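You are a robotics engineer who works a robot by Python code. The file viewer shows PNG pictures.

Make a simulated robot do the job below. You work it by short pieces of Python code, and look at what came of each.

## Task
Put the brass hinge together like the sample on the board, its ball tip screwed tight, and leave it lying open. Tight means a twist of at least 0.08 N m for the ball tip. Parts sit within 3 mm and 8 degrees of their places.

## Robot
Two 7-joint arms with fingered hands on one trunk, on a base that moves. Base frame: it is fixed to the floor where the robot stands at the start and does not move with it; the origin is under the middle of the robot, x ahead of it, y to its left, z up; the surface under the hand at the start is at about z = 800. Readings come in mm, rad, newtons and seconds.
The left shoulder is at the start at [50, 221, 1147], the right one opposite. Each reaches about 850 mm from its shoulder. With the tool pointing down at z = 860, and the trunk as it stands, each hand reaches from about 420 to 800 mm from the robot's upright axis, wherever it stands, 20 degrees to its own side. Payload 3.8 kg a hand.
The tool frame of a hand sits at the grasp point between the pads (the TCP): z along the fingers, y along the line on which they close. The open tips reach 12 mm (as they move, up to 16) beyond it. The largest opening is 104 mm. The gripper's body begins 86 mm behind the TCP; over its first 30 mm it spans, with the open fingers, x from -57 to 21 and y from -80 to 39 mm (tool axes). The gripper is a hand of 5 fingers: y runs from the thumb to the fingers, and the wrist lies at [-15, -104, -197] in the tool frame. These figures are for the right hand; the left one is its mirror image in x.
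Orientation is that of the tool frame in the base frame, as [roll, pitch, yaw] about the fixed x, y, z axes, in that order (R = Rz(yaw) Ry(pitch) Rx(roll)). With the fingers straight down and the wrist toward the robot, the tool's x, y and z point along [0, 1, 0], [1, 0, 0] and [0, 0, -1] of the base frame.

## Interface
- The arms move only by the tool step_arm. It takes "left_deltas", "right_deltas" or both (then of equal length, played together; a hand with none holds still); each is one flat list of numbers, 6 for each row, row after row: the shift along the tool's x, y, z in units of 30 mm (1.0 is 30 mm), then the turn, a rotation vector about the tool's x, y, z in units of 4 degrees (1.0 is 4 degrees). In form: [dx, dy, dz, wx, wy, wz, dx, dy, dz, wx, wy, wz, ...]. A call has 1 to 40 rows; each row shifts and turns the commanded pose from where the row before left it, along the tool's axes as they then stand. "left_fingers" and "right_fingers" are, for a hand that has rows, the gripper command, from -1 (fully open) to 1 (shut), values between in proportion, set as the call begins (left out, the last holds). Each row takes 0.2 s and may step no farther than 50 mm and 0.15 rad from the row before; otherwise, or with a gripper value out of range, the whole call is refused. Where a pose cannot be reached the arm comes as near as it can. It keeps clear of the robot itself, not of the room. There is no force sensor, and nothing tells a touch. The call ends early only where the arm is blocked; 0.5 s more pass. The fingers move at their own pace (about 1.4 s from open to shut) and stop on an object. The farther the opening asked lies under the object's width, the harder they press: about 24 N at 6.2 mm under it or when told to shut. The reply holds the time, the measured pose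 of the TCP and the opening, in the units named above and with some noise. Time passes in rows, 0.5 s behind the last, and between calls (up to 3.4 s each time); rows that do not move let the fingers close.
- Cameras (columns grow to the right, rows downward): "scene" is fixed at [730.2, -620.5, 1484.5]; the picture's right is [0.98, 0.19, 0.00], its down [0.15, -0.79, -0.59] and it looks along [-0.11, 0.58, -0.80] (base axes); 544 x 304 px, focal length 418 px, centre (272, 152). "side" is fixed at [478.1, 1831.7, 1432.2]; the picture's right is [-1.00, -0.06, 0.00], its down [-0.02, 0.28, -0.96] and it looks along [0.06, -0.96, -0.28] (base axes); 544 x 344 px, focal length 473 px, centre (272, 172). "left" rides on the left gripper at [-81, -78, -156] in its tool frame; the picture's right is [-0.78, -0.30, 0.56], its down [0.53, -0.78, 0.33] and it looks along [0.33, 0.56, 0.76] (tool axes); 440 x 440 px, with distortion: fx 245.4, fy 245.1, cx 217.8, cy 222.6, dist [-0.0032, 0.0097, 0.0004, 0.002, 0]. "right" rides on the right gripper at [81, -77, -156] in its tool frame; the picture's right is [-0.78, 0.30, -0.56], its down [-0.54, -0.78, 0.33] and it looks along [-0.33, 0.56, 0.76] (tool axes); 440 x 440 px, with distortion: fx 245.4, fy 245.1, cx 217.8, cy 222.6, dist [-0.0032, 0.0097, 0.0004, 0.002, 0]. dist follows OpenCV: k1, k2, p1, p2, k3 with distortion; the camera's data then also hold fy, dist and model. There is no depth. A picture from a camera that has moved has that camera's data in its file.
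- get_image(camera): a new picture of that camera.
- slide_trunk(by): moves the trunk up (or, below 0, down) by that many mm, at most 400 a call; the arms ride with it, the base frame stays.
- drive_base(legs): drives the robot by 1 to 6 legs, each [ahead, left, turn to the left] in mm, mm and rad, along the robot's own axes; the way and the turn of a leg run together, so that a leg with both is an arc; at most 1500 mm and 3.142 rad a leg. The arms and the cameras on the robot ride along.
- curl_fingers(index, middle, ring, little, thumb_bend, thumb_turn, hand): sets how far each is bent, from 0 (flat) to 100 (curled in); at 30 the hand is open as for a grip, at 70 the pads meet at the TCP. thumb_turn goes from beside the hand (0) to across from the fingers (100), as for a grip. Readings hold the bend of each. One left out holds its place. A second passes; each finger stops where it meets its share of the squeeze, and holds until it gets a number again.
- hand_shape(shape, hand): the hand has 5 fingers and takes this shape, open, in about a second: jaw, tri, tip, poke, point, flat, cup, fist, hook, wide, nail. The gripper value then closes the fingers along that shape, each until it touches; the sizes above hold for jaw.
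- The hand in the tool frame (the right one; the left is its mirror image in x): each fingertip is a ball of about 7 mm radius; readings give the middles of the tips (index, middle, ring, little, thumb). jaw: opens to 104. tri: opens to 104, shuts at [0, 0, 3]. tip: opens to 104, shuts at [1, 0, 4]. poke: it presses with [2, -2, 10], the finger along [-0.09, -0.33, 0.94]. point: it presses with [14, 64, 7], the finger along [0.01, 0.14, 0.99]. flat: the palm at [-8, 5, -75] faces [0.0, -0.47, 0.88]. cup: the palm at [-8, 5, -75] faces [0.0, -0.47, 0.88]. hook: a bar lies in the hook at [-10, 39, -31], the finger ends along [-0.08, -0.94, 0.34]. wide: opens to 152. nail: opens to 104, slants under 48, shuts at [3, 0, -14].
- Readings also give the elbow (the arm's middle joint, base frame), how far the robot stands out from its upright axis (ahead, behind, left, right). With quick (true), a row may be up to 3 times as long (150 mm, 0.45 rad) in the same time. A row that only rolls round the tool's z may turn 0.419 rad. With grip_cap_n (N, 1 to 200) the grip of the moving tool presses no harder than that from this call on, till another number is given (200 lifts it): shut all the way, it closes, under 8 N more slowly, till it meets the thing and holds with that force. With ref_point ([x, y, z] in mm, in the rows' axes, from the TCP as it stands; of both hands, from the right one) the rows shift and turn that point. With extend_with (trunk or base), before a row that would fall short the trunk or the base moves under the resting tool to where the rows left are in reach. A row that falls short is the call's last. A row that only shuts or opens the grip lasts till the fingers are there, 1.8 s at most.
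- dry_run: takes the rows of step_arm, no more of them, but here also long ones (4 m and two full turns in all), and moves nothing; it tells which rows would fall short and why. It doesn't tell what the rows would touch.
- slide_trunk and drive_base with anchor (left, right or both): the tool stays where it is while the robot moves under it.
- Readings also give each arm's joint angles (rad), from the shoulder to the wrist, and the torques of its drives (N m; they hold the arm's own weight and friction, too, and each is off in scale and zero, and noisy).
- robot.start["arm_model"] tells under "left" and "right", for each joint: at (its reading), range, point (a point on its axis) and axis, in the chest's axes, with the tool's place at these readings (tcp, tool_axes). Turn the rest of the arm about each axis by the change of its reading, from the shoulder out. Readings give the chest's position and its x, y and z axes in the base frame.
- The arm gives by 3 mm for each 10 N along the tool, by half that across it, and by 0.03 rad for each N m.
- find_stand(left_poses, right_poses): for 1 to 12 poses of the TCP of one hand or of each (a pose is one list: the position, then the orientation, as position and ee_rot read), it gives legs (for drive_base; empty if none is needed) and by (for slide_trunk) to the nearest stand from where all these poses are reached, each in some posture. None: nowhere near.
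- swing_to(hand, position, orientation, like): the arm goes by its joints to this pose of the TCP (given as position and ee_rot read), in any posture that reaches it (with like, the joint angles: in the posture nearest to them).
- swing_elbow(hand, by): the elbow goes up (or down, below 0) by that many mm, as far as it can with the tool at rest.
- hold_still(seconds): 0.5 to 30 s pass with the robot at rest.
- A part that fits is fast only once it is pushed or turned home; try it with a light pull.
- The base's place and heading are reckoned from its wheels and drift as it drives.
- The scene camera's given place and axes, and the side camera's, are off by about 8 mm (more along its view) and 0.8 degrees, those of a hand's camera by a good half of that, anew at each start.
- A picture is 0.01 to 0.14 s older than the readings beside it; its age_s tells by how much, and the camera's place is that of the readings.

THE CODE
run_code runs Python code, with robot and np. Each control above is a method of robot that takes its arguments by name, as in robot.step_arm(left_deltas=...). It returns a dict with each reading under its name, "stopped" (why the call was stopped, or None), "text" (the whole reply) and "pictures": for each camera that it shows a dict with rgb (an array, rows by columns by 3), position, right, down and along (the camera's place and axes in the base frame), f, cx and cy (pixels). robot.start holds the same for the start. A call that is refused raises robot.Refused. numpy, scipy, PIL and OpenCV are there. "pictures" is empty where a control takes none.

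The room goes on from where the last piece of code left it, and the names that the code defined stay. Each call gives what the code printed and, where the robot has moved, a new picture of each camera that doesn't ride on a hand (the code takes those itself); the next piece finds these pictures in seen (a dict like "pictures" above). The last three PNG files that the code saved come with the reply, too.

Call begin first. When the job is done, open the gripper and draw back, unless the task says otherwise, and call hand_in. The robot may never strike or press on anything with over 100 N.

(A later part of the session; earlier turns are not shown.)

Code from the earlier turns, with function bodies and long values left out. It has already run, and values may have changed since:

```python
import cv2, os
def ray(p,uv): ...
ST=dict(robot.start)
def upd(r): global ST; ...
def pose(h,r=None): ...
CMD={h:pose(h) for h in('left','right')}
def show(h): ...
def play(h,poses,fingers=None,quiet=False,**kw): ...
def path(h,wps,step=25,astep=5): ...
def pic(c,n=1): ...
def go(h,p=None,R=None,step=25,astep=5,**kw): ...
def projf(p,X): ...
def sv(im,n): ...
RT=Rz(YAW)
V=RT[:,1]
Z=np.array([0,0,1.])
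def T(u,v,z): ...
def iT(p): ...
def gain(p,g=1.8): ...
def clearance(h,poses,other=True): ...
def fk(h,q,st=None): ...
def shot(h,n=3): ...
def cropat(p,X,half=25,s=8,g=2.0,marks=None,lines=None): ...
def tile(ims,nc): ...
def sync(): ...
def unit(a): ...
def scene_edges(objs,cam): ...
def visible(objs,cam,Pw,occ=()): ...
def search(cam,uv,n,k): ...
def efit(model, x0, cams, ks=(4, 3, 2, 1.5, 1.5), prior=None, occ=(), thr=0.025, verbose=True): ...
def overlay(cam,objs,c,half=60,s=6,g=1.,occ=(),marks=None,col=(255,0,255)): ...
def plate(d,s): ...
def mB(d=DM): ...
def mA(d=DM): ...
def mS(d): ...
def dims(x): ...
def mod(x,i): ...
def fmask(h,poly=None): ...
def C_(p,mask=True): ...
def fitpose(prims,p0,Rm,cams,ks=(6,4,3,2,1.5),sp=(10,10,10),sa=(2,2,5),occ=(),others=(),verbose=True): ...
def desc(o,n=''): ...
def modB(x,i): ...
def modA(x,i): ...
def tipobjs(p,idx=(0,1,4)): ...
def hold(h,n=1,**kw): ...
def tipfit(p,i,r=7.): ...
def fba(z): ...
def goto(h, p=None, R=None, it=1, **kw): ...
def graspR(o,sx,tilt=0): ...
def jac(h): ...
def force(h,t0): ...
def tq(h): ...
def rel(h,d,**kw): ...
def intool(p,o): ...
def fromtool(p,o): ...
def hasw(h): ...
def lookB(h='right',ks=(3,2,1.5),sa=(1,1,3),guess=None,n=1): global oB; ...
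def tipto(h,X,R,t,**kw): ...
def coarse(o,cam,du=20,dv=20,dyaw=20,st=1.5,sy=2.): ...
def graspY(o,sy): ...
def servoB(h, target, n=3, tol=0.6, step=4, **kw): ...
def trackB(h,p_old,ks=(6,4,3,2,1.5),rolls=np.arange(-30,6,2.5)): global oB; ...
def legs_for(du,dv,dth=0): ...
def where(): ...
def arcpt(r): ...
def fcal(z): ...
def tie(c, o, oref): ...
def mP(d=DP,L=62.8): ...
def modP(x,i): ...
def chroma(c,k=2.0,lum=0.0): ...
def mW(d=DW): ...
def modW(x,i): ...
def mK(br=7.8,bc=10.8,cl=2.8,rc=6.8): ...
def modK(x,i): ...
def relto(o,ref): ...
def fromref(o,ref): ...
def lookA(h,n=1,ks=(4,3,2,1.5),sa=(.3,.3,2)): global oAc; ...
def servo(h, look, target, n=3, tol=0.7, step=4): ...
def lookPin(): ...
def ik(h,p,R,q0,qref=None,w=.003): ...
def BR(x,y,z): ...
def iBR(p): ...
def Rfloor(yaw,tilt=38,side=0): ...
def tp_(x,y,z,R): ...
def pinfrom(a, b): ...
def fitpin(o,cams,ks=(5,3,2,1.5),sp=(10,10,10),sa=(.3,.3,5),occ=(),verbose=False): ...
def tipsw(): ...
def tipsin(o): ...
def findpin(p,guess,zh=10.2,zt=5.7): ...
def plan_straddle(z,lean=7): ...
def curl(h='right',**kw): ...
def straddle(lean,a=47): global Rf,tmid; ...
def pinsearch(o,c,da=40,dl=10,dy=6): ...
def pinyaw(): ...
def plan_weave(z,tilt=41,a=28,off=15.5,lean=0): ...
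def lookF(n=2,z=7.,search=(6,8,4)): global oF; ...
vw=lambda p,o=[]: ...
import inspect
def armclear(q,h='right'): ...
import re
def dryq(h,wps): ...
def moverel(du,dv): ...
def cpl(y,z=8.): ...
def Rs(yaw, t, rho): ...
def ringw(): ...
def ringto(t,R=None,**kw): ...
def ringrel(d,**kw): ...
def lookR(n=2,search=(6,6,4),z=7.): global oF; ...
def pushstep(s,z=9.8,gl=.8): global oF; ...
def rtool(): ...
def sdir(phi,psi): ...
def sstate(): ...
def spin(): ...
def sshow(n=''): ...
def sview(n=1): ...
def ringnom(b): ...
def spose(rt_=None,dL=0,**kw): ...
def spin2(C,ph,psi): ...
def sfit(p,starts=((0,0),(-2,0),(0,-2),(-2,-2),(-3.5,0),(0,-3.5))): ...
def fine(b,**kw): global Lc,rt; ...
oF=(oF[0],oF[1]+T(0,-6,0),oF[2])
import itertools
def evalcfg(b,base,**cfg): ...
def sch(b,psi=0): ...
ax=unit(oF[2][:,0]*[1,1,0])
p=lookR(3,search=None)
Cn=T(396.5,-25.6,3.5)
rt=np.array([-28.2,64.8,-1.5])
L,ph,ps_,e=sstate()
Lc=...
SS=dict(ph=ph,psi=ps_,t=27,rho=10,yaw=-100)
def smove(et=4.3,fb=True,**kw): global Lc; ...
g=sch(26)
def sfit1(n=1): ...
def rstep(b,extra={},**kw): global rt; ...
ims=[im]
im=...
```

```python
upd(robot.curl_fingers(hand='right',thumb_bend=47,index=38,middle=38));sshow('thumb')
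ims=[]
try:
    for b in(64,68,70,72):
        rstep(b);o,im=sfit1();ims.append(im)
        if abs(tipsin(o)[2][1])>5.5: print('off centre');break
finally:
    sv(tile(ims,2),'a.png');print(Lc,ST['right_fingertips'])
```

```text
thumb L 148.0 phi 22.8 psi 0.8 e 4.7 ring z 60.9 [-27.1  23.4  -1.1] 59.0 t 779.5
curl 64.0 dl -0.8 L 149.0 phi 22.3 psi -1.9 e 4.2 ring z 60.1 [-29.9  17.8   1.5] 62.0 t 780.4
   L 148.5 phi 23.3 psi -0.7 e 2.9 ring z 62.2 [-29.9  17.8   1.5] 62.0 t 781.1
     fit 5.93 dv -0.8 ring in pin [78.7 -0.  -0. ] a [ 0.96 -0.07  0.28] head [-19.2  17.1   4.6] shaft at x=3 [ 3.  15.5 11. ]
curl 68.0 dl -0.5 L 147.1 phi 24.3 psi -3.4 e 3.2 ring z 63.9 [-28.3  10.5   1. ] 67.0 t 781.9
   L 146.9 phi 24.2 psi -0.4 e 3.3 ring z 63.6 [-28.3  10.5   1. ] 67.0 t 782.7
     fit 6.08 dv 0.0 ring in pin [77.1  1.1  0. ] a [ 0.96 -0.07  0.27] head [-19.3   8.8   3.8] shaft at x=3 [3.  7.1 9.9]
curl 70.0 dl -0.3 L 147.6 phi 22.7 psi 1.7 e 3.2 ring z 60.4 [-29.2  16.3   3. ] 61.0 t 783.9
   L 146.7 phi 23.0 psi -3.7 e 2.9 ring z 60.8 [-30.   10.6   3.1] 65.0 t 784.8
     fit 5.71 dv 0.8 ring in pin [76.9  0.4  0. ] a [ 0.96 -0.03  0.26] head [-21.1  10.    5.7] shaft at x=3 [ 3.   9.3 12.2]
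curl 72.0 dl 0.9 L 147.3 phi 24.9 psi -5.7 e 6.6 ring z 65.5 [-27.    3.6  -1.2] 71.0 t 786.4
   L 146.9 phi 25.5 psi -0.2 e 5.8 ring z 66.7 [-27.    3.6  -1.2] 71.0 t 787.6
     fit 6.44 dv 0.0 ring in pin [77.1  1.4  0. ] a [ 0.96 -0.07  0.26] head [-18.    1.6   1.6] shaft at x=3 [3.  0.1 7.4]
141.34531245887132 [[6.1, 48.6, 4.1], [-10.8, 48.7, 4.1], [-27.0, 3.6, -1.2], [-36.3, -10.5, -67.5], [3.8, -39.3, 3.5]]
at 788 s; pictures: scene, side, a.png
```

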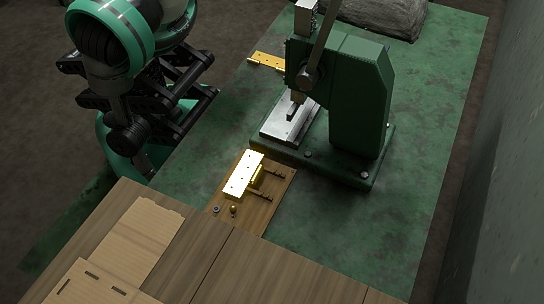

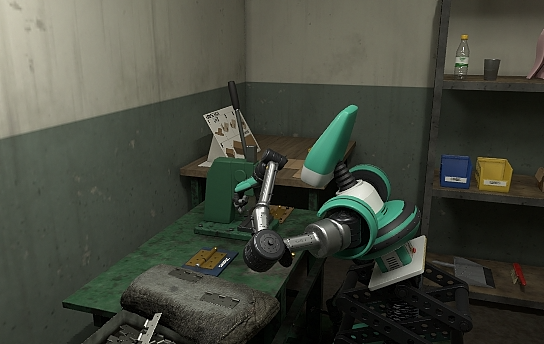

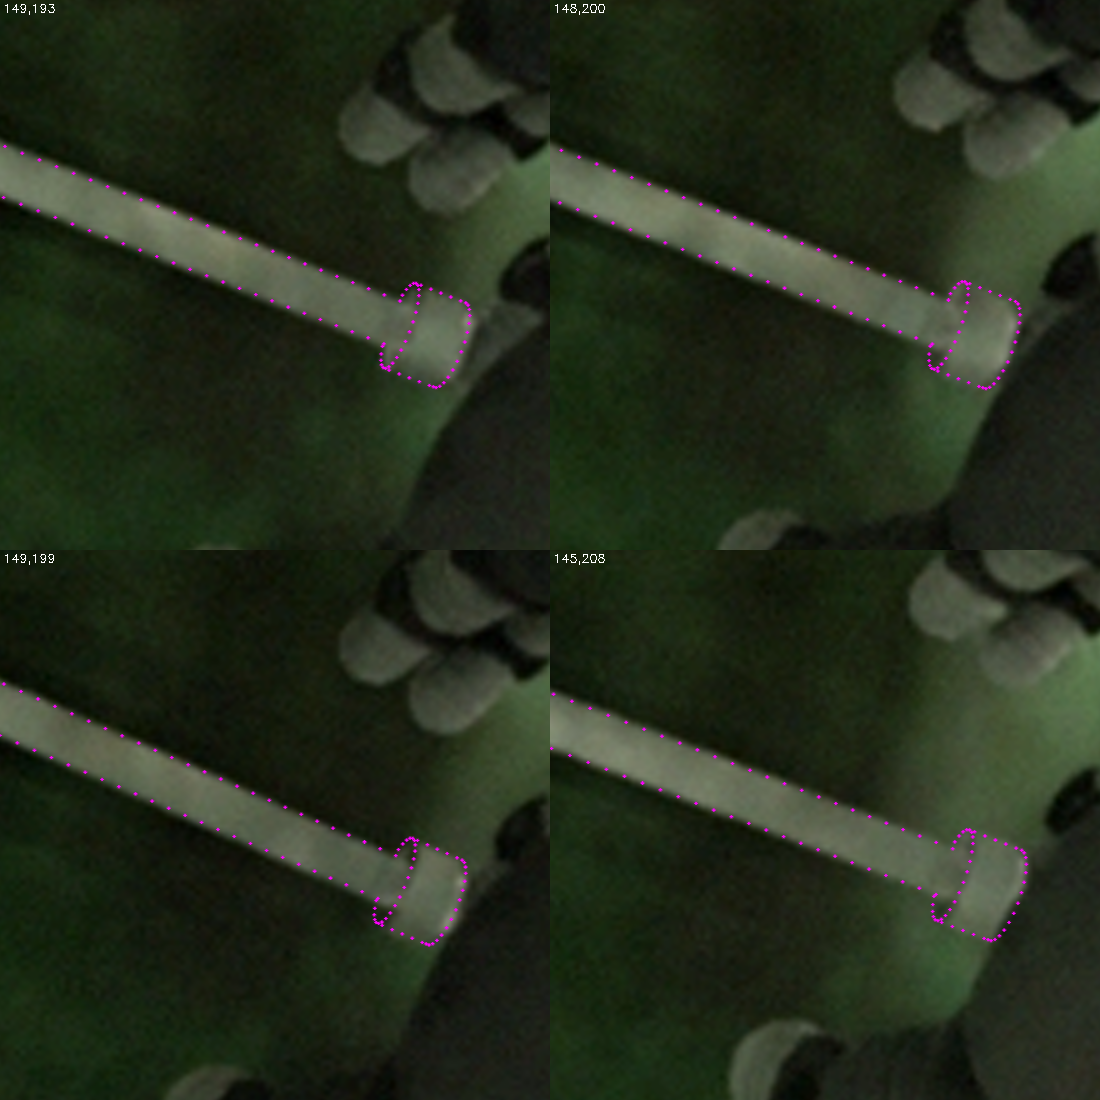

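```python
ims=[]
try:
    for b in(73.5,75,76.5,78):
        rstep(b,extra=dict(index=54,middle=50) if b==75 else {},et=4.8);o,im=sfit1();ims.append(im)
        if abs(tipsin(o)[2][1])>6: print('off centre');break
finally:
    sv(tile(ims,2),'a.png');print(Lc,ST['right_fingertips'])
```

```text
curl 73.5 dl 0.9 L 146.4 phi 27.0 psi -1.6 e 5.7 ring z 69.9 [-26.1  -0.1  -4.1] 73.0 t 789.2
   L 147.5 phi 28.9 psi 0.0 e 5.6 ring z 74.7 [-26.1  -1.6  -7.7] 74.0 t 789.9
     fit 6.09 dv 0.8 ring in pin [77.7  3.5  0. ] a [ 0.95 -0.05  0.32] head [-17.   -5.5  -3.8] shaft at x=3 [ 3.  -6.6  2.8]
curl 75.0 dl 0.9 L 146.7 phi 27.3 psi 1.6 e 6.5 ring z 70.9 [-25.5   2.5  -4.8] 72.0 t 792.3
   L 147.6 phi 29.1 psi -2.1 e 3.7 ring z 75.3 [-27.5  -1.8  -8.7] 75.0 t 793.0
     fit 6.33 dv 0.0 ring in pin [77.7  4.   0. ] a [ 0.95 -0.    0.32] head [-18.2  -5.8  -4.7] shaft at x=3 [ 3.  -5.9  2.4]
curl 76.5 dl 1.7 L 147.4 phi 25.8 psi 1.2 e 6.1 ring z 67.6 [-28.    4.8  -4.9] 72.0 t 796.1
   L 147.9 phi 32.9 psi -6.6 e 4.0 ring z 83.9 [-25.1 -13.3 -16.2] 79.0 t 796.8
     fit 6.19 dv 0.0 ring in pin [78.   6.2  0.1] a [0.93 0.09 0.36] head [-15.3 -18.4 -11.3] shaft at x=3 [  3.  -16.5  -4.1]
off centre
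140.81289065282772 [[6.1, 28.2, 3.6], [-11.4, 33.1, 4.4], [-25.1, -13.3, -16.2], [-36.3, -10.5, -67.5], [4.3, -37.6, 2.9]]
at 797 s; pictures: scene, side, a.png
```

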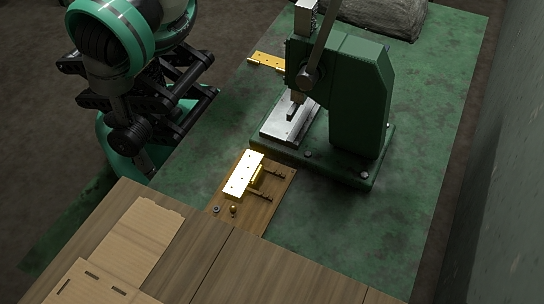

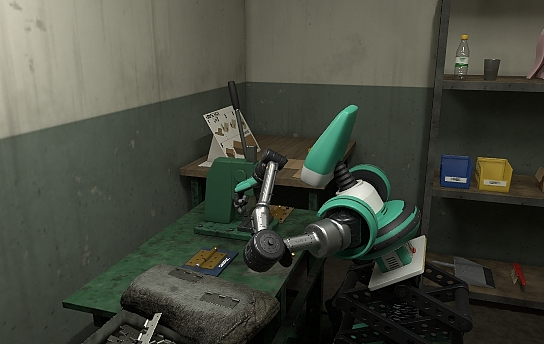

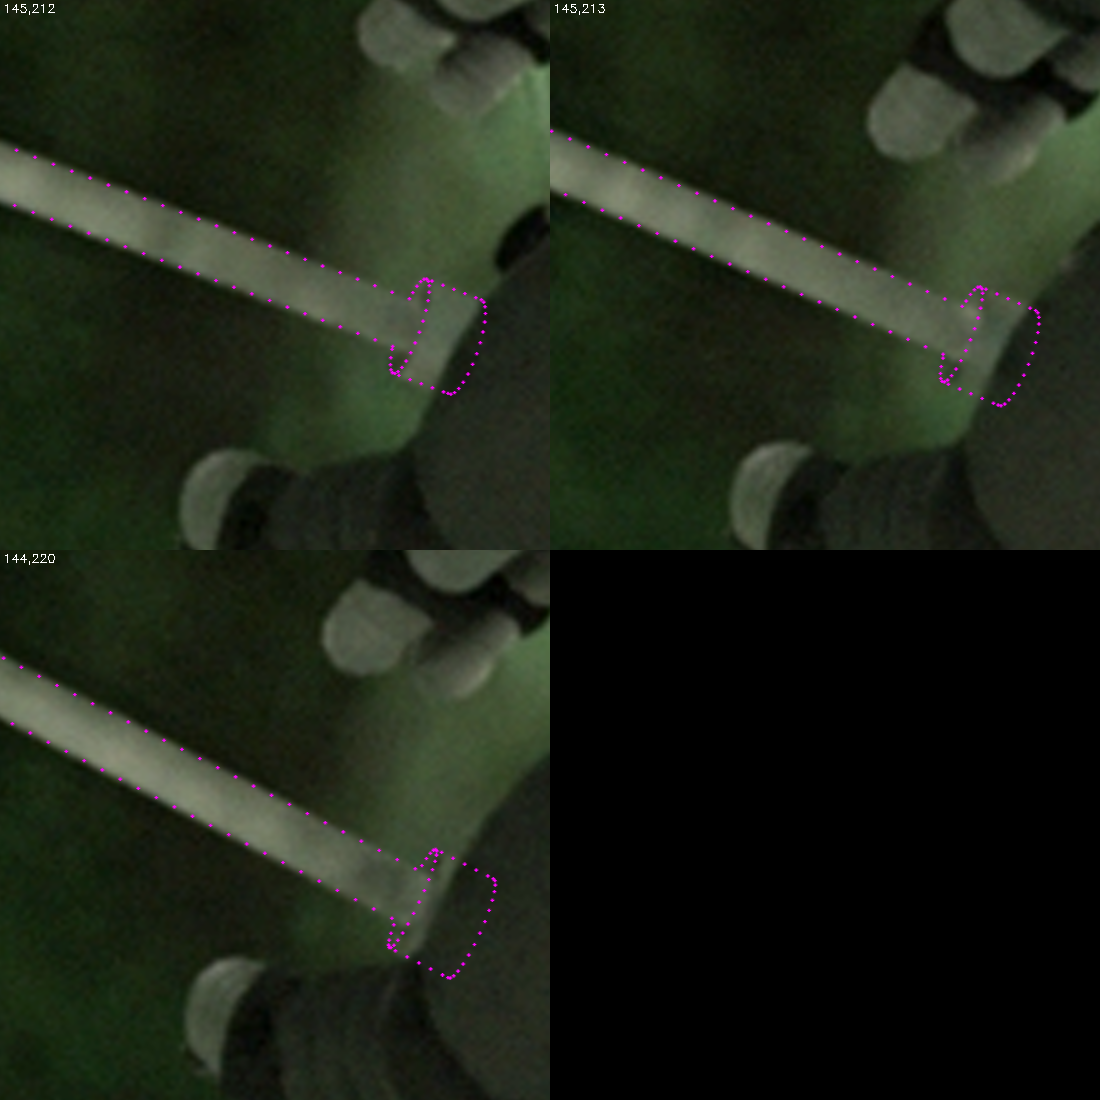

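```python
ims=[]
upd(robot.curl_fingers(hand='right',index=70,middle=62,thumb_bend=54));sshow('near');print(ST['right_fingertips'],ST['right_bend'])
o,im=sfit1();ims.append(im)
if sstate()[0]>143:
    upd(robot.curl_fingers(hand='right',index=72,middle=68,thumb_bend=66));sshow('near');print(ST['right_fingertips'],ST['right_bend'])
    o,im=sfit1();ims.append(im)
sv(tile(ims,2),'a.png')
```

```text
near L 148.0 phi 29.6 psi -3.1 e 4.2 ring z 76.5 [-27.6  -5.2 -10. ] 76.0 t 799.0
[[6.4, 8.8, 4.7], [-11.4, 17.6, 4.2], [-27.6, -5.2, -10.0], [-36.3, -10.5, -67.5], [5.7, -28.3, 3.9]] [68.0, 62.0, 76.0, 100.0, 55.0, 98.0]
     fit 6.39 dv -1.5 ring in pin [78.2  4.2 -0. ] a [0.95 0.03 0.32] head [-17.7  -9.1  -5.8] shaft at x=3 [ 3.  -8.5  1.2]
near L 148.1 phi 29.6 psi -3.1 e 4.3 ring z 76.6 [-27.6  -5.2 -10. ] 75.0 t 800.2
[[6.3, 0.9, 1.4], [-10.5, 10.0, 3.9], [-27.6, -5.2, -10.0], [-36.3, -10.5, -67.5], [1.6, -12.4, 2.7]] [73.0, 68.0, 75.0, 100.0, 65.0, 100.0]
     fit 5.91 dv -1.5 ring in pin [78.3  4.6 -0. ] a [0.95 0.03 0.32] head [-17.7  -9.4  -5.7] shaft at x=3 [ 3.  -8.8  1.4]
at 800 s; pictures: scene, side, a.png
```

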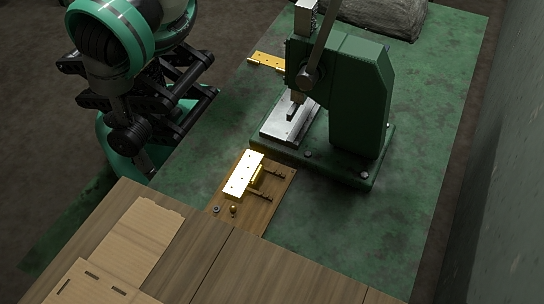

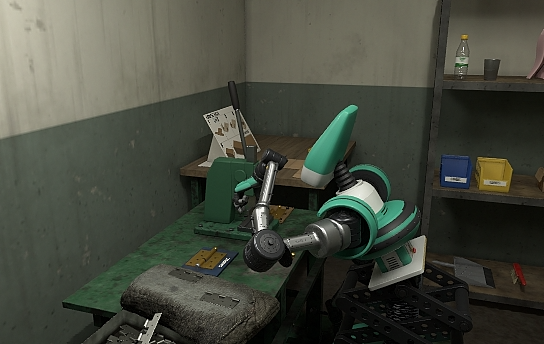

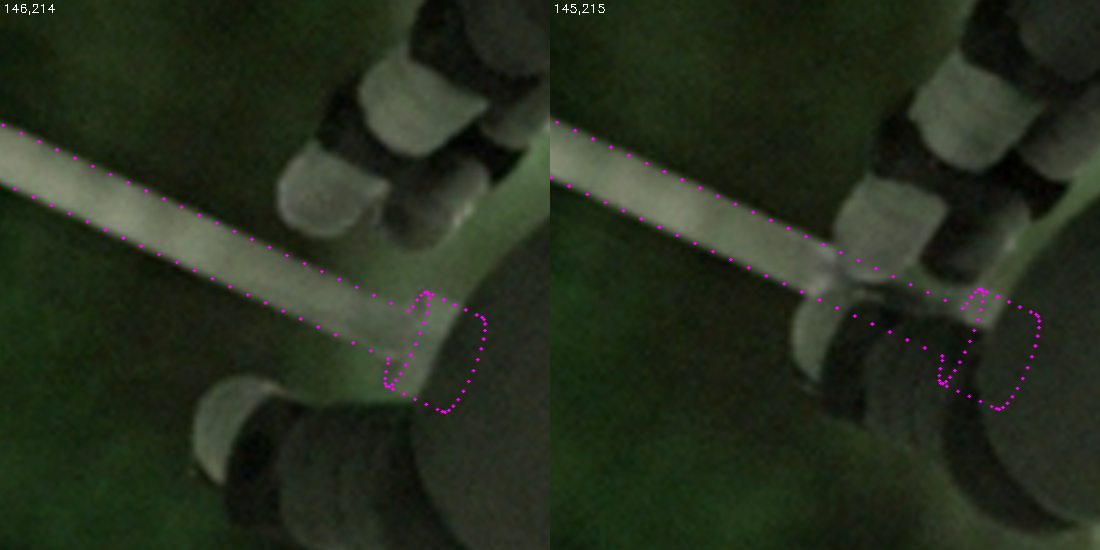

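```python
b0=ST['robot x, y, heading'];B0=np.array([b0[0],b0[1],0]);shl=iT(fk('right',ST['right_joint angles'])[2][1])-iT(B0);bb=tuple(iT(B0)[:2]);print(SS,Lc)
for b in(79.5,82.5):
    best=[]
    for ph_,t_,rho_,psi_,off in itertools.product(np.arange(28,48,2.),(8,12,16,20,24),(-4,-8,-12,-16,-20,-24),(-6,0),(-8,-2,4,10)):
        d,cl,a,s=evalcfg(b,bb,ph=ph_,t=t_,rho=rho_,psi=psi_,yaw=-90+psi_+off)
        if d<620 and cl>6: best.append((round(s[2],1),ph_,t_,rho_,psi_,off,round(d,1),round(cl,1),a.round(2),s.round(1)))
    best.sort(key=lambda x:x[0]);print(b)
    for off in(-8,-2,4,10):
        for x in [x for x in best if x[5]==off][:2]: print('  ',*x)
```

```text
{'ph': np.float64(27.5), 'psi': 0, 't': np.float64(10.666666666666666), 'rho': np.float64(-10.666666666666666), 'yaw': np.float64(-98.16666666666667)} 140.81289065282772
79.5
   -5.6 36.0 8 -12 0 -8 619.6 10.9 [ 0.91 -0.05  0.42] [  3.  -12.3  -5.6]
   -4.5 42.0 8 -16 0 -8 617.8 9.8 [ 0.89 -0.04  0.45] [  3.  -11.9  -4.5]
   -7.4 30.0 12 -8 -6 -2 620.0 14.7 [0.93 0.05 0.37] [ 3.  -9.1 -7.4]
   -7.4 30.0 12 -8 0 -2 619.8 15.4 [0.93 0.05 0.37] [ 3.  -9.1 -7.4]
   -9.7 32.0 20 -12 -6 4 618.7 6.6 [0.94 0.17 0.3 ] [ 3.  -5.4 -9.7]
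   -9.7 32.0 20 -12 0 4 619.0 8.3 [0.94 0.17 0.3 ] [ 3.  -5.4 -9.7]
   -11.0 32.0 24 -12 -6 10 618.3 10.2 [0.93 0.27 0.26] [  3.   -2.2 -11. ]
   -11.0 32.0 24 -12 0 10 619.0 11.7 [0.93 0.27 0.26] [  3.   -2.2 -11. ]
82.5
   -9.0 34.0 8 -4 -6 -8 619.8 10.2 [ 0.86 -0.04  0.51] [  3.  -15.9  -9. ]
   -9.0 34.0 8 -4 0 -8 619.5 10.7 [ 0.86 -0.04  0.51] [  3.  -15.9  -9. ]
   -12.1 34.0 12 -8 -6 -2 620.0 12.0 [0.9  0.06 0.43] [  3.  -12.5 -12.1]
   -12.1 34.0 12 -8 0 -2 619.8 13.1 [0.9  0.06 0.43] [  3.  -12.5 -12.1]
   -14.5 36.0 20 -12 0 4 619.3 6.9 [0.91 0.19 0.36] [  3.   -8.6 -14.5]
   -14.5 40.0 20 -16 0 4 619.7 7.4 [0.91 0.19 0.36] [  3.   -8.6 -14.5]
   -15.8 36.0 24 -12 -6 10 618.7 8.7 [0.9  0.29 0.32] [  3.   -5.3 -15.8]
   -15.8 36.0 24 -12 0 10 619.3 10.7 [0.9  0.29 0.32] [  3.   -5.3 -15.8]
at 800 s; pictures: none, as the robot has not moved
```

```python
ims=[]
try:
    upd(robot.curl_fingers(hand='right',index=60,middle=56,thumb_bend=52));sshow('open');print(ST['right_fingertips'])
    rt=ringnom(76)
    smove(et=4.8,ph=31.5,t=12,rho=-10,yaw=-95,psi=-1)
    rstep(80,et=4.8,ph=32.5,t=15,rho=-10,yaw=-92,psi=-1);o,im=sfit1();ims.append(im)
    bb_=ST['right_bend'][2];rt=ringnom(np.clip(bb_,79,81))
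    smove(et=4.8,ph=33,t=20,rho=-11.5,yaw=-86.5,psi=-1)
    smove(et=4.8,ph=33.3,t=24,rho=-12,yaw=-81,psi=-1);o,im=sfit1();ims.append(im)
finally:
    sv(tile(ims+[sview()],3),'a.png');print(Lc,ST['right_fingertips'])
```

```text
open L 147.7 phi 29.0 psi -2.2 e 4.0 ring z 75.2 [-27.8  -2.8  -9. ] 75.0 t 801.3
[[6.4, 19.0, 4.3], [-10.6, 25.6, 3.8], [-27.8, -2.8, -9.0], [-36.3, -10.5, -67.5], [0.2, -31.2, 3.0]]
   L 148.1 phi 28.7 psi 0.5 e 6.7 ring z 74.6 [-27.9  -2.   -7.5] 74.0 t 802.1
curl 80.0 dl 2.3 L 148.6 phi 33.6 psi -3.3 e 7.5 ring z 85.8 [-24.7 -12.8 -17.5] 80.0 t 803.3
   L 148.0 phi 31.2 psi -1.1 e 7.5 ring z 80.1 [-24.7 -12.8 -17.5] 80.0 t 804.3
     fit 6.39 dv 0.0 ring in pin [77.9  9.6  0.2] a [0.93 0.15 0.33] head [-14.5 -20.5 -11.6] shaft at x=3 [  3.  -17.7  -5.4]
   L 147.5 phi 31.5 psi -1.8 e 6.4 ring z 80.6 [-24.7 -12.8 -17.5] 80.0 t 805.4
   L 147.0 phi 31.6 psi -2.1 e 5.0 ring z 80.5 [-24.7 -12.8 -17.5] 80.0 t 806.6
     fit 5.98 dv 0.0 ring in pin [76.9  9.8  0.2] a [0.91 0.35 0.21] head [-13.7 -18.4 -12. ] shaft at x=3 [  3.  -12.   -8.1]
142.9937565101676 [[6.4, 19.0, 4.3], [-10.6, 25.6, 3.8], [-24.7, -12.8, -17.5], [-36.3, -10.5, -67.5], [0.0, -29.3, 2.3]]
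at 807 s; pictures: scene, side, a.png
```

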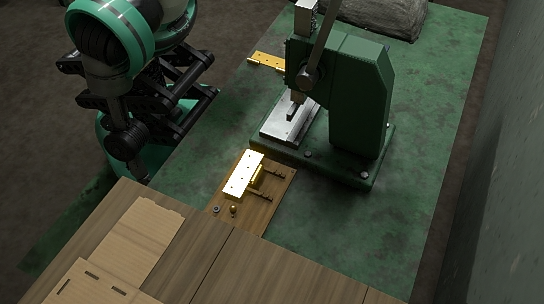

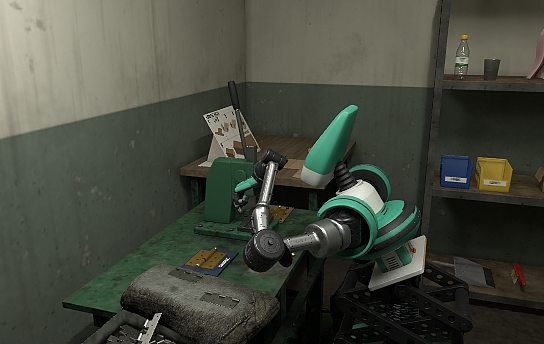

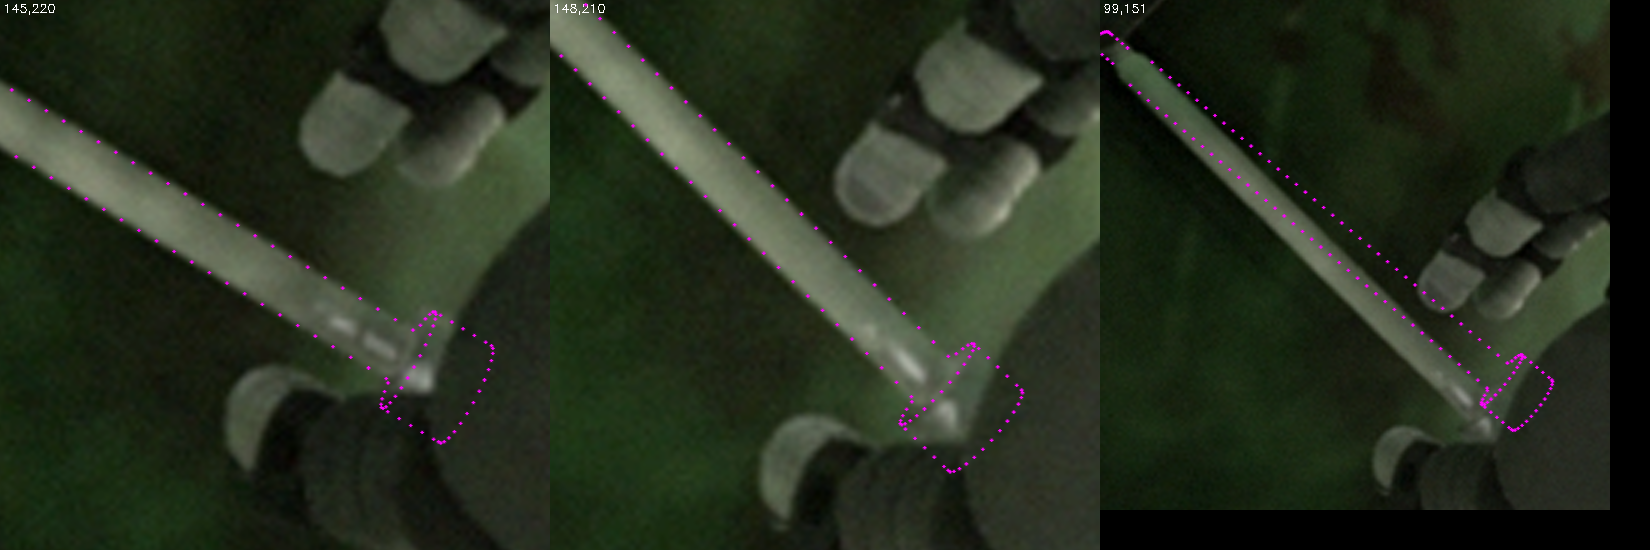

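```python
upd(robot.curl_fingers(hand='right',index=71,middle=68,thumb_bend=64));sshow('near');print(ST['right_fingertips'],ST['right_bend'],ST['right_width'])
o,im=sfit1();ims=[im]
upd(robot.curl_fingers(hand='right',index=76,middle=76,thumb_bend=76));sshow('shut');print(ST['right_fingertips'],ST['right_bend'],ST['right_width'])
o,im=sfit1();ims.append(im)
sv(tile(ims+[sview()],3),'a.png')
```

```text
near L 146.7 phi 31.5 psi -1.8 e 5.3 ring z 80.1 [-24.3 -12.1 -17.4] 79.0 t 807.8
[[6.3, 4.7, 3.2], [-11.2, 8.9, 3.7], [-24.3, -12.1, -17.4], [-36.3, -10.5, -67.5], [1.4, -14.8, 4.1]] [71.0, 68.0, 79.0, 100.0, 67.0, 100.0] 6.5
     fit 5.60 dv -0.8 ring in pin [76.7  9.1  0.2] a [0.91 0.34 0.21] head [-13.7 -17.1 -12.2] shaft at x=3 [  3.  -10.8  -8.3]
shut L 146.2 phi 31.9 psi -2.7 e 5.1 ring z 80.6 [-23.4 -13.6 -17.6] 80.0 t 808.7
[[5.7, 4.5, 2.2], [-10.1, -0.4, -4.2], [-23.4, -13.6, -17.6], [-36.3, -10.5, -67.5], [1.2, -13.7, 4.4]] [71.0, 74.0, 80.0, 100.0, 69.0, 100.0] 4.0
     fit 5.96 dv -1.5 ring in pin [76.2  8.3  0.1] a [0.91 0.36 0.21] head [-13.3 -17.9 -12.9] shaft at x=3 [  3.  -11.5  -9.1]
at 809 s; pictures: scene, side, a.png
```

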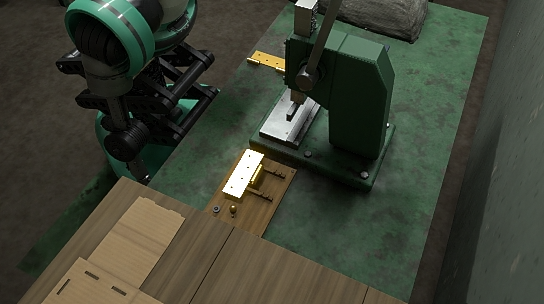

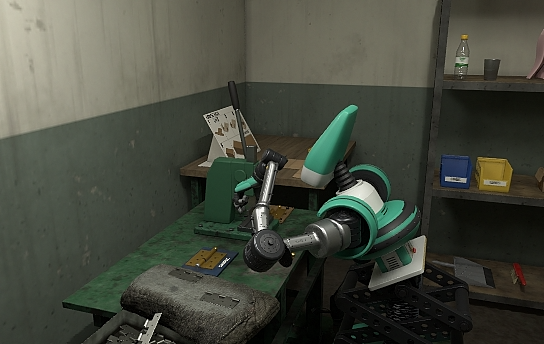

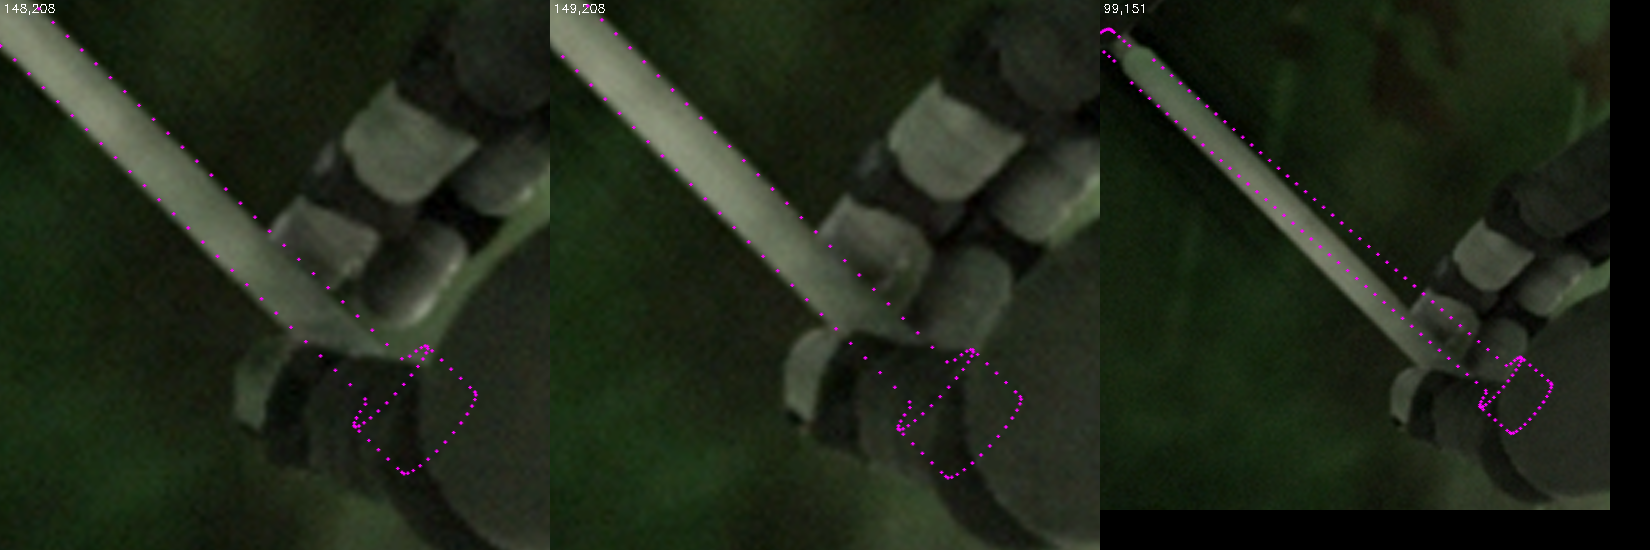

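```python
def hview(n=1,half=110,s=3,g=2.6):
    p=pic('right',n);im=gain(p,g)['rgb'][250-half-40:250+half-40,180-half:180+half];return cv2.resize(np.ascontiguousarray(im),None,fx=s,fy=s,interpolation=cv2.INTER_CUBIC)
def grip(n=''): print(n,np.array(ST['right_fingertips'])[[0,1,2,4]].tolist(),ST['right_bend'],ST['right_width'],'t',ST['clock'])
ims=[hview(s=2)]
d=unit(ringw()-Cn)
ringrel(d*10,step=3);grip('back');ims.append(hview(s=2))
ringrel(T(-20,0,15),step=6);grip('up');ims.append(hview(s=2))
upd(robot.hold_still(seconds=2));grip('wait');ims.append(hview(s=2))
sv(tile(ims,4),'a.png')
```

```text
back [[5.5, 2.8, 1.5], [-10.1, -2.8, -7.9], [-23.9, -17.9, -22.9], [1.6, -12.4, 3.4]] [72.0, 76.0, 82.0, 100.0, 68.0, 100.0] 0.6 t 809.9
up [[5.5, 2.8, 1.5], [-10.3, -4.5, -9.1], [-23.9, -17.9, -22.9], [3.3, -11.7, 3.4]] [72.0, 76.0, 82.0, 100.0, 68.0, 100.0] 0.3 t 811.3
wait [[5.5, 2.8, 1.5], [-10.3, -4.5, -9.1], [-23.9, -17.9, -22.9], [3.3, -11.7, 3.4]] [72.0, 76.0, 82.0, 100.0, 68.0, 100.0] 0.3 t 813.3
at 813 s; pictures: scene, side, a.png
```

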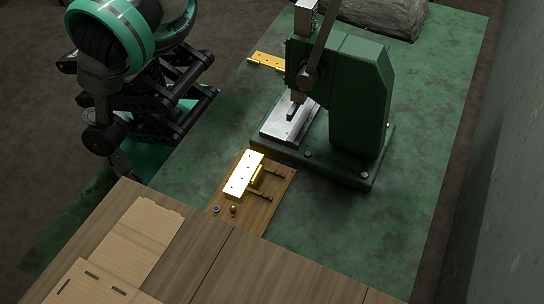

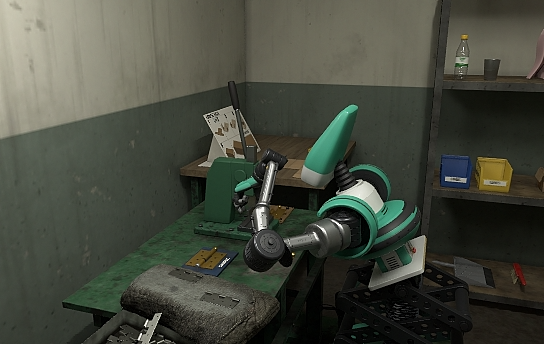

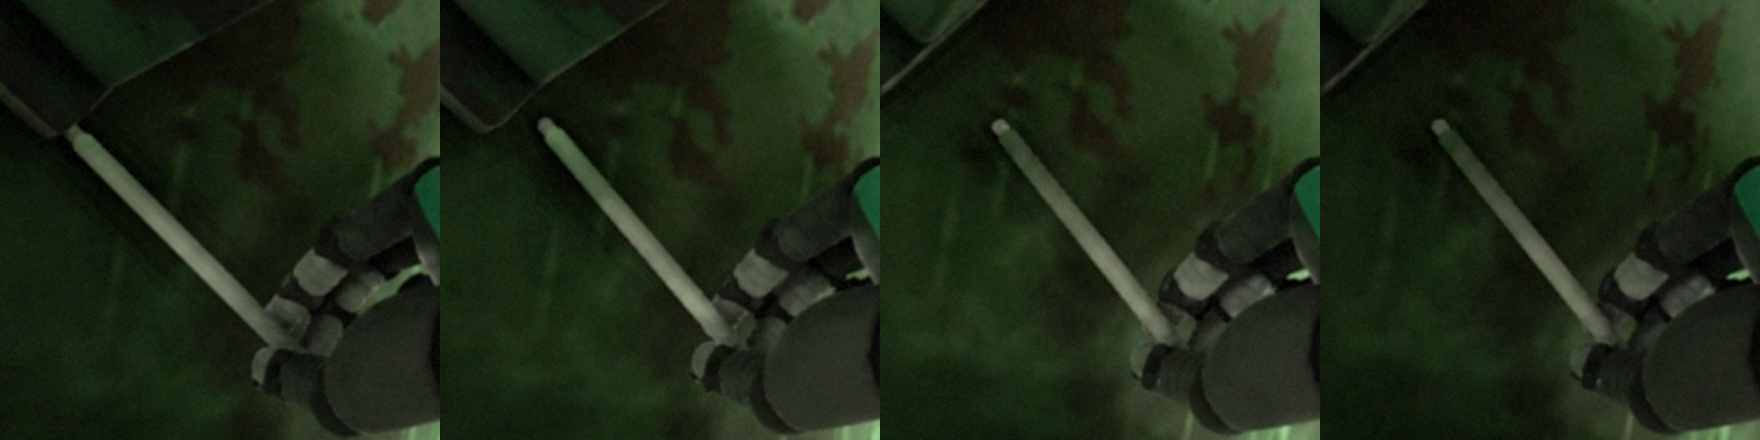

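```python
ringrel(T(-15,0,25),step=6);grip('up')
p=shot('right',4);c=C_(p,False);P_,R_=pose('right')
im=gain(p,2.6)['rgb'][90:290,90:290];im=cv2.resize(np.ascontiguousarray(im),None,fx=5,fy=5,interpolation=cv2.INTER_CUBIC)
for t_ in tipsw():
    uv=(projf(c,t_)[0]-90+.5)*5-.5;cv2.drawMarker(im,tuple(int(a) for a in uv),(255,0,255),cv2.MARKER_CROSS,10,1)
sv(im,'a.png');print(iT(P_),R_.T@-Z)
```

```text
up [[5.5, 2.8, 1.5], [-10.3, -4.5, -9.1], [-23.9, -17.9, -22.9], [3.3, -11.7, 3.4]] [72.0, 76.0, 82.0, 100.0, 68.0, 100.0] 0.2 t 814.6
[253.836 -20.812  99.8  ] [0.207 0.399 0.894]
at 815 s; pictures: scene, side, a.png
```

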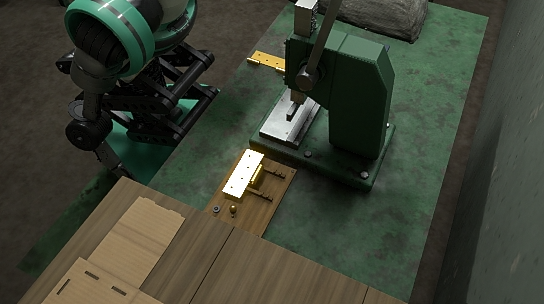

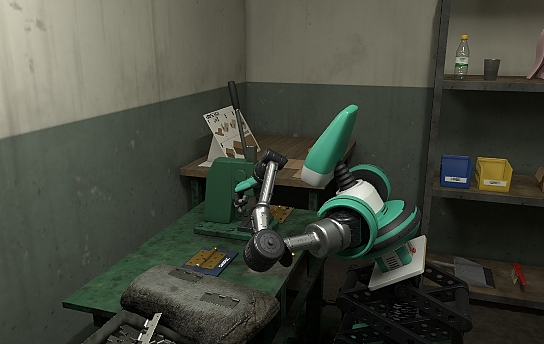

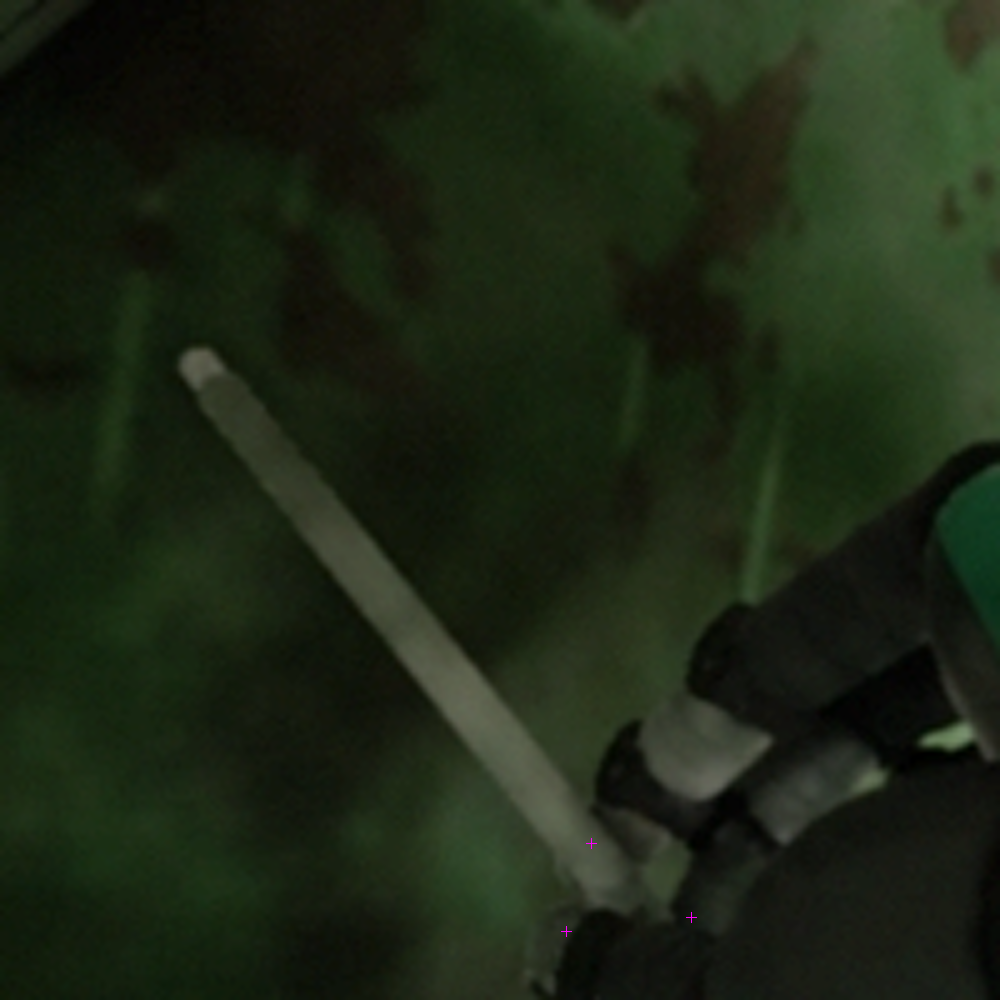

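```python
ref=p['rgb'].astype(np.float32)
def pinpix(p,a0=(209.6,265.6),b0=(128.6,162)):
    # the shaft as a bright band in the right camera: offsets across it, near the grip and near the tip
    g=cv2.GaussianBlur(p['rgb'].astype(np.float32)[...,[0,2]].mean(2),(0,0),.7);a0,b0=np.array(a0),np.array(b0);d=unit(b0-a0);n=np.array([-d[1],d[0]]);best=(-1e9,)
    f=np.linspace(.15,.85,30)[:,None]
    for da in np.arange(-10,10.1,.5):
        for db in np.arange(-30,30.1,.5):
            X=(a0+n*da)*(1-f)+(b0+n*db)*f;w=5.6-1.3*f
            uv=np.concatenate([X+n*w*k for k in(-.7,.7,-1.35,1.35)]).astype(np.float32)
            s=np.sqrt(cv2.remap(g,uv[None,:,0],uv[None,:,1],cv2.INTER_LINEAR)[0]).reshape(4,-1).mean(1);sc=abs(s[0]+s[1]-s[2]-s[3])
            if sc>best[0]: best=(round(float(sc),2),float(da),float(db))
    return best
def chk(n=''):
    p=pic('right',1);print(n,pinpix(p),end=' ');grip();return cv2.resize(np.ascontiguousarray(gain(p,2.4)['rgb'][100:320,80:300]),None,fx=2,fy=2,interpolation=cv2.INTER_CUBIC)
ims=[chk('start')]
P0,R0_=CMD['right']
go('right',P0+T(-10,-15,10),Rs(-90,24,5),step=5,astep=3,quiet=True);ims.append(chk('roll'))
go('right',P0+T(-10,-15,15),Rs(-90,8,5),step=5,astep=3,quiet=True);ims.append(chk('tilt'))
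P1,R1=CMD['right']
play('right',[(P1+T(*d),R1) for d in[(0,0,10),(0,0,0),(0,-10,0),(0,0,0),(-10,0,0),(0,0,0)]],quiet=True);ims.append(chk('shake'))
sv(tile(ims,4),'a.png');show('right')
```

```text
start (3.8, 2.0, 0.0)  [[5.5, 2.8, 1.5], [-10.3, -4.5, -9.1], [-23.9, -17.9, -22.9], [3.3, -11.7, 3.4]] [72.0, 76.0, 82.0, 100.0, 68.0, 100.0] 0.2 t 815.1
roll (4.92, 2.0, 1.0)  [[5.5, 2.8, 1.5], [-10.3, -4.5, -9.1], [-23.9, -17.9, -22.9], [3.3, -11.7, 3.4]] [72.0, 76.0, 82.0, 100.0, 68.0, 100.0] 0.2 t 816.9
tilt (4.82, 1.5, 1.0)  [[5.5, 2.8, 1.5], [-10.3, -4.5, -9.1], [-23.3, -18.6, -23.3], [3.3, -11.7, 3.4]] [72.0, 77.0, 82.0, 100.0, 68.0, 100.0] 0.0 t 818.4
shake (4.71, 1.5, 1.5)  [[5.5, 2.8, 1.5], [-10.3, -4.5, -9.1], [-23.3, -18.6, -23.3], [3.3, -11.7, 3.4]] [72.0, 77.0, 82.0, 100.0, 68.0, 100.0] 0.0 t 819.9
right pos [225.3 -98.5 116.1] err [-0.457  0.452  1.487] aerr [ 0.263 -0.114  0.013] w 0.0 q [-0.068  0.204 -0.08   1.168 -0.66  -0.665  2.325] t 819.9
at 820 s; pictures: scene, side, a.png
```

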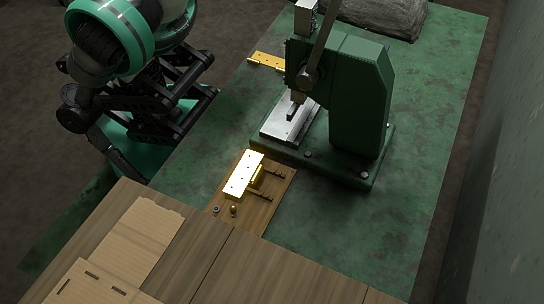

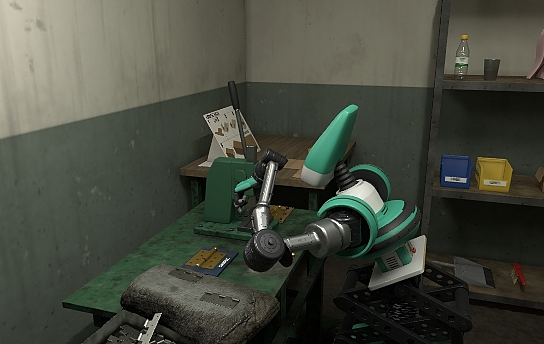

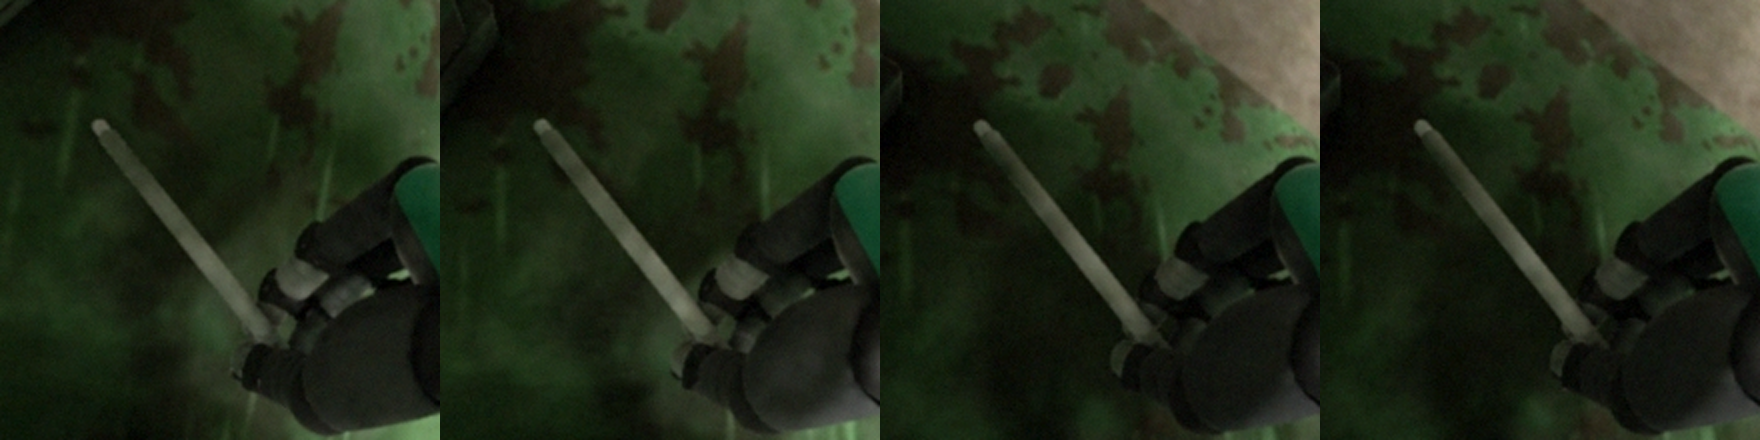

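```python
P_,R_=pose('right');p=pic('right',3);p['tp'],p['tR']=P_,R_;p['h']='right';c=C_(p,False)
o1,v1=ray(c,(129.8,161.1));o2,v2=ray(c,(210.8,264.7))
o1=R_.T@(o1-P_);v1=unit(R_.T@v1);v2=unit(R_.T@v2)
for zg in(-3,-7,-11):
    g=o1+v2*(zg-o1[2])/v2[2]
    for Lg in(118,):
        bq=v1@(o1-g);s=-bq+np.sqrt(bq**2-((o1-g)@(o1-g)-Lg**2));tp=o1+v1*s;print(zg,g.round(1),tp.round(1),unit(tp-g).round(2),round(s),round(np.linalg.norm(g-o1)))
print(ST['trunk travel left (down, up)'],iBR(pose('left')[0]),iBR(pose('right')[0]))
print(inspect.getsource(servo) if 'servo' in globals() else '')
```

```text
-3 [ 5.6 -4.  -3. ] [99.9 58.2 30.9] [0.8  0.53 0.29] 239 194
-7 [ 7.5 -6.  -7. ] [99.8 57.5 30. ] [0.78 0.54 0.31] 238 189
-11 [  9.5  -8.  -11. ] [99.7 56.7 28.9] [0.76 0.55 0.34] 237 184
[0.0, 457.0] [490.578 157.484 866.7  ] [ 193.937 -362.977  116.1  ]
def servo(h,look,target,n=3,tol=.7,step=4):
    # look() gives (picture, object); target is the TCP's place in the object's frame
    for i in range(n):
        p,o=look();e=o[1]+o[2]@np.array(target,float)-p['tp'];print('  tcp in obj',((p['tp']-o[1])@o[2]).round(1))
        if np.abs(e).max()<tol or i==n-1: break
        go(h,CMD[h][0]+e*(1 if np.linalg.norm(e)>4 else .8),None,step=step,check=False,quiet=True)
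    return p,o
at 820 s; pictures: none, as the robot has not moved
```

```python
ims=[]
moverel(-215,60);ims.append(chk('backed'))
upd(robot.slide_trunk(by=190));sync();ims.append(chk('trunk'));show('right');show('left');print(ST['trunk travel left (down, up)'])
sv(tile(ims,2),'a.png')
R_a=Rs(-80,8,3);R_b=Rs(-50,4,3);R_c=Rs(-10,0,3);R_d=Rs(30,0,3)
wpsUp=[(BR(300,-380,420),R_a),(BR(400,-340,580),R_b),(BR(460,-270,720),R_c),(BR(480,-200,800),R_d)]
print(iBR(pose('right')[0]),dryq('right',wpsUp),clearance('right',path('right',wpsUp)))
```

```text
base [-166.1  385.9    0. ] -14.95
backed (4.49, 2.0, 0.5)  [[5.5, 2.8, 1.5], [-10.3, -4.5, -9.1], [-23.3, -18.6, -23.3], [3.3, -11.7, 3.4]] [72.0, 77.0, 82.0, 100.0, 68.0, 100.0] 0.0 t 822.1
trunk (5.71, 2.0, 1.0)  [[5.5, 2.8, 1.5], [-10.3, -4.5, -9.1], [-23.3, -18.6, -23.3], [3.3, -11.7, 3.4]] [72.0, 77.0, 82.0, 100.0, 68.0, 100.0] 0.0 t 825.0
right pos [ 35.9  14.1 305.2] err [0. 0. 0.] aerr [0. 0. 0.] w 0.0 q [ 0.023  0.017  0.276  0.642 -1.016 -0.48   2.243] t 825.0
left pos [ 460.1  439.3 1056. ] err [0. 0. 0.] aerr [0. 0. 0.] w 37.5 q [ 1.401  0.829 -0.702  2.101  1.107 -1.796  0.78 ] t 825.0
[-190.0, 266.0]
[ 196.644 -363.052  305.2  ] ok (np.float64(79.9), 'green', 'sphere', 8, 'row', 19)
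at 825 s; pictures: scene, side, a.png
```

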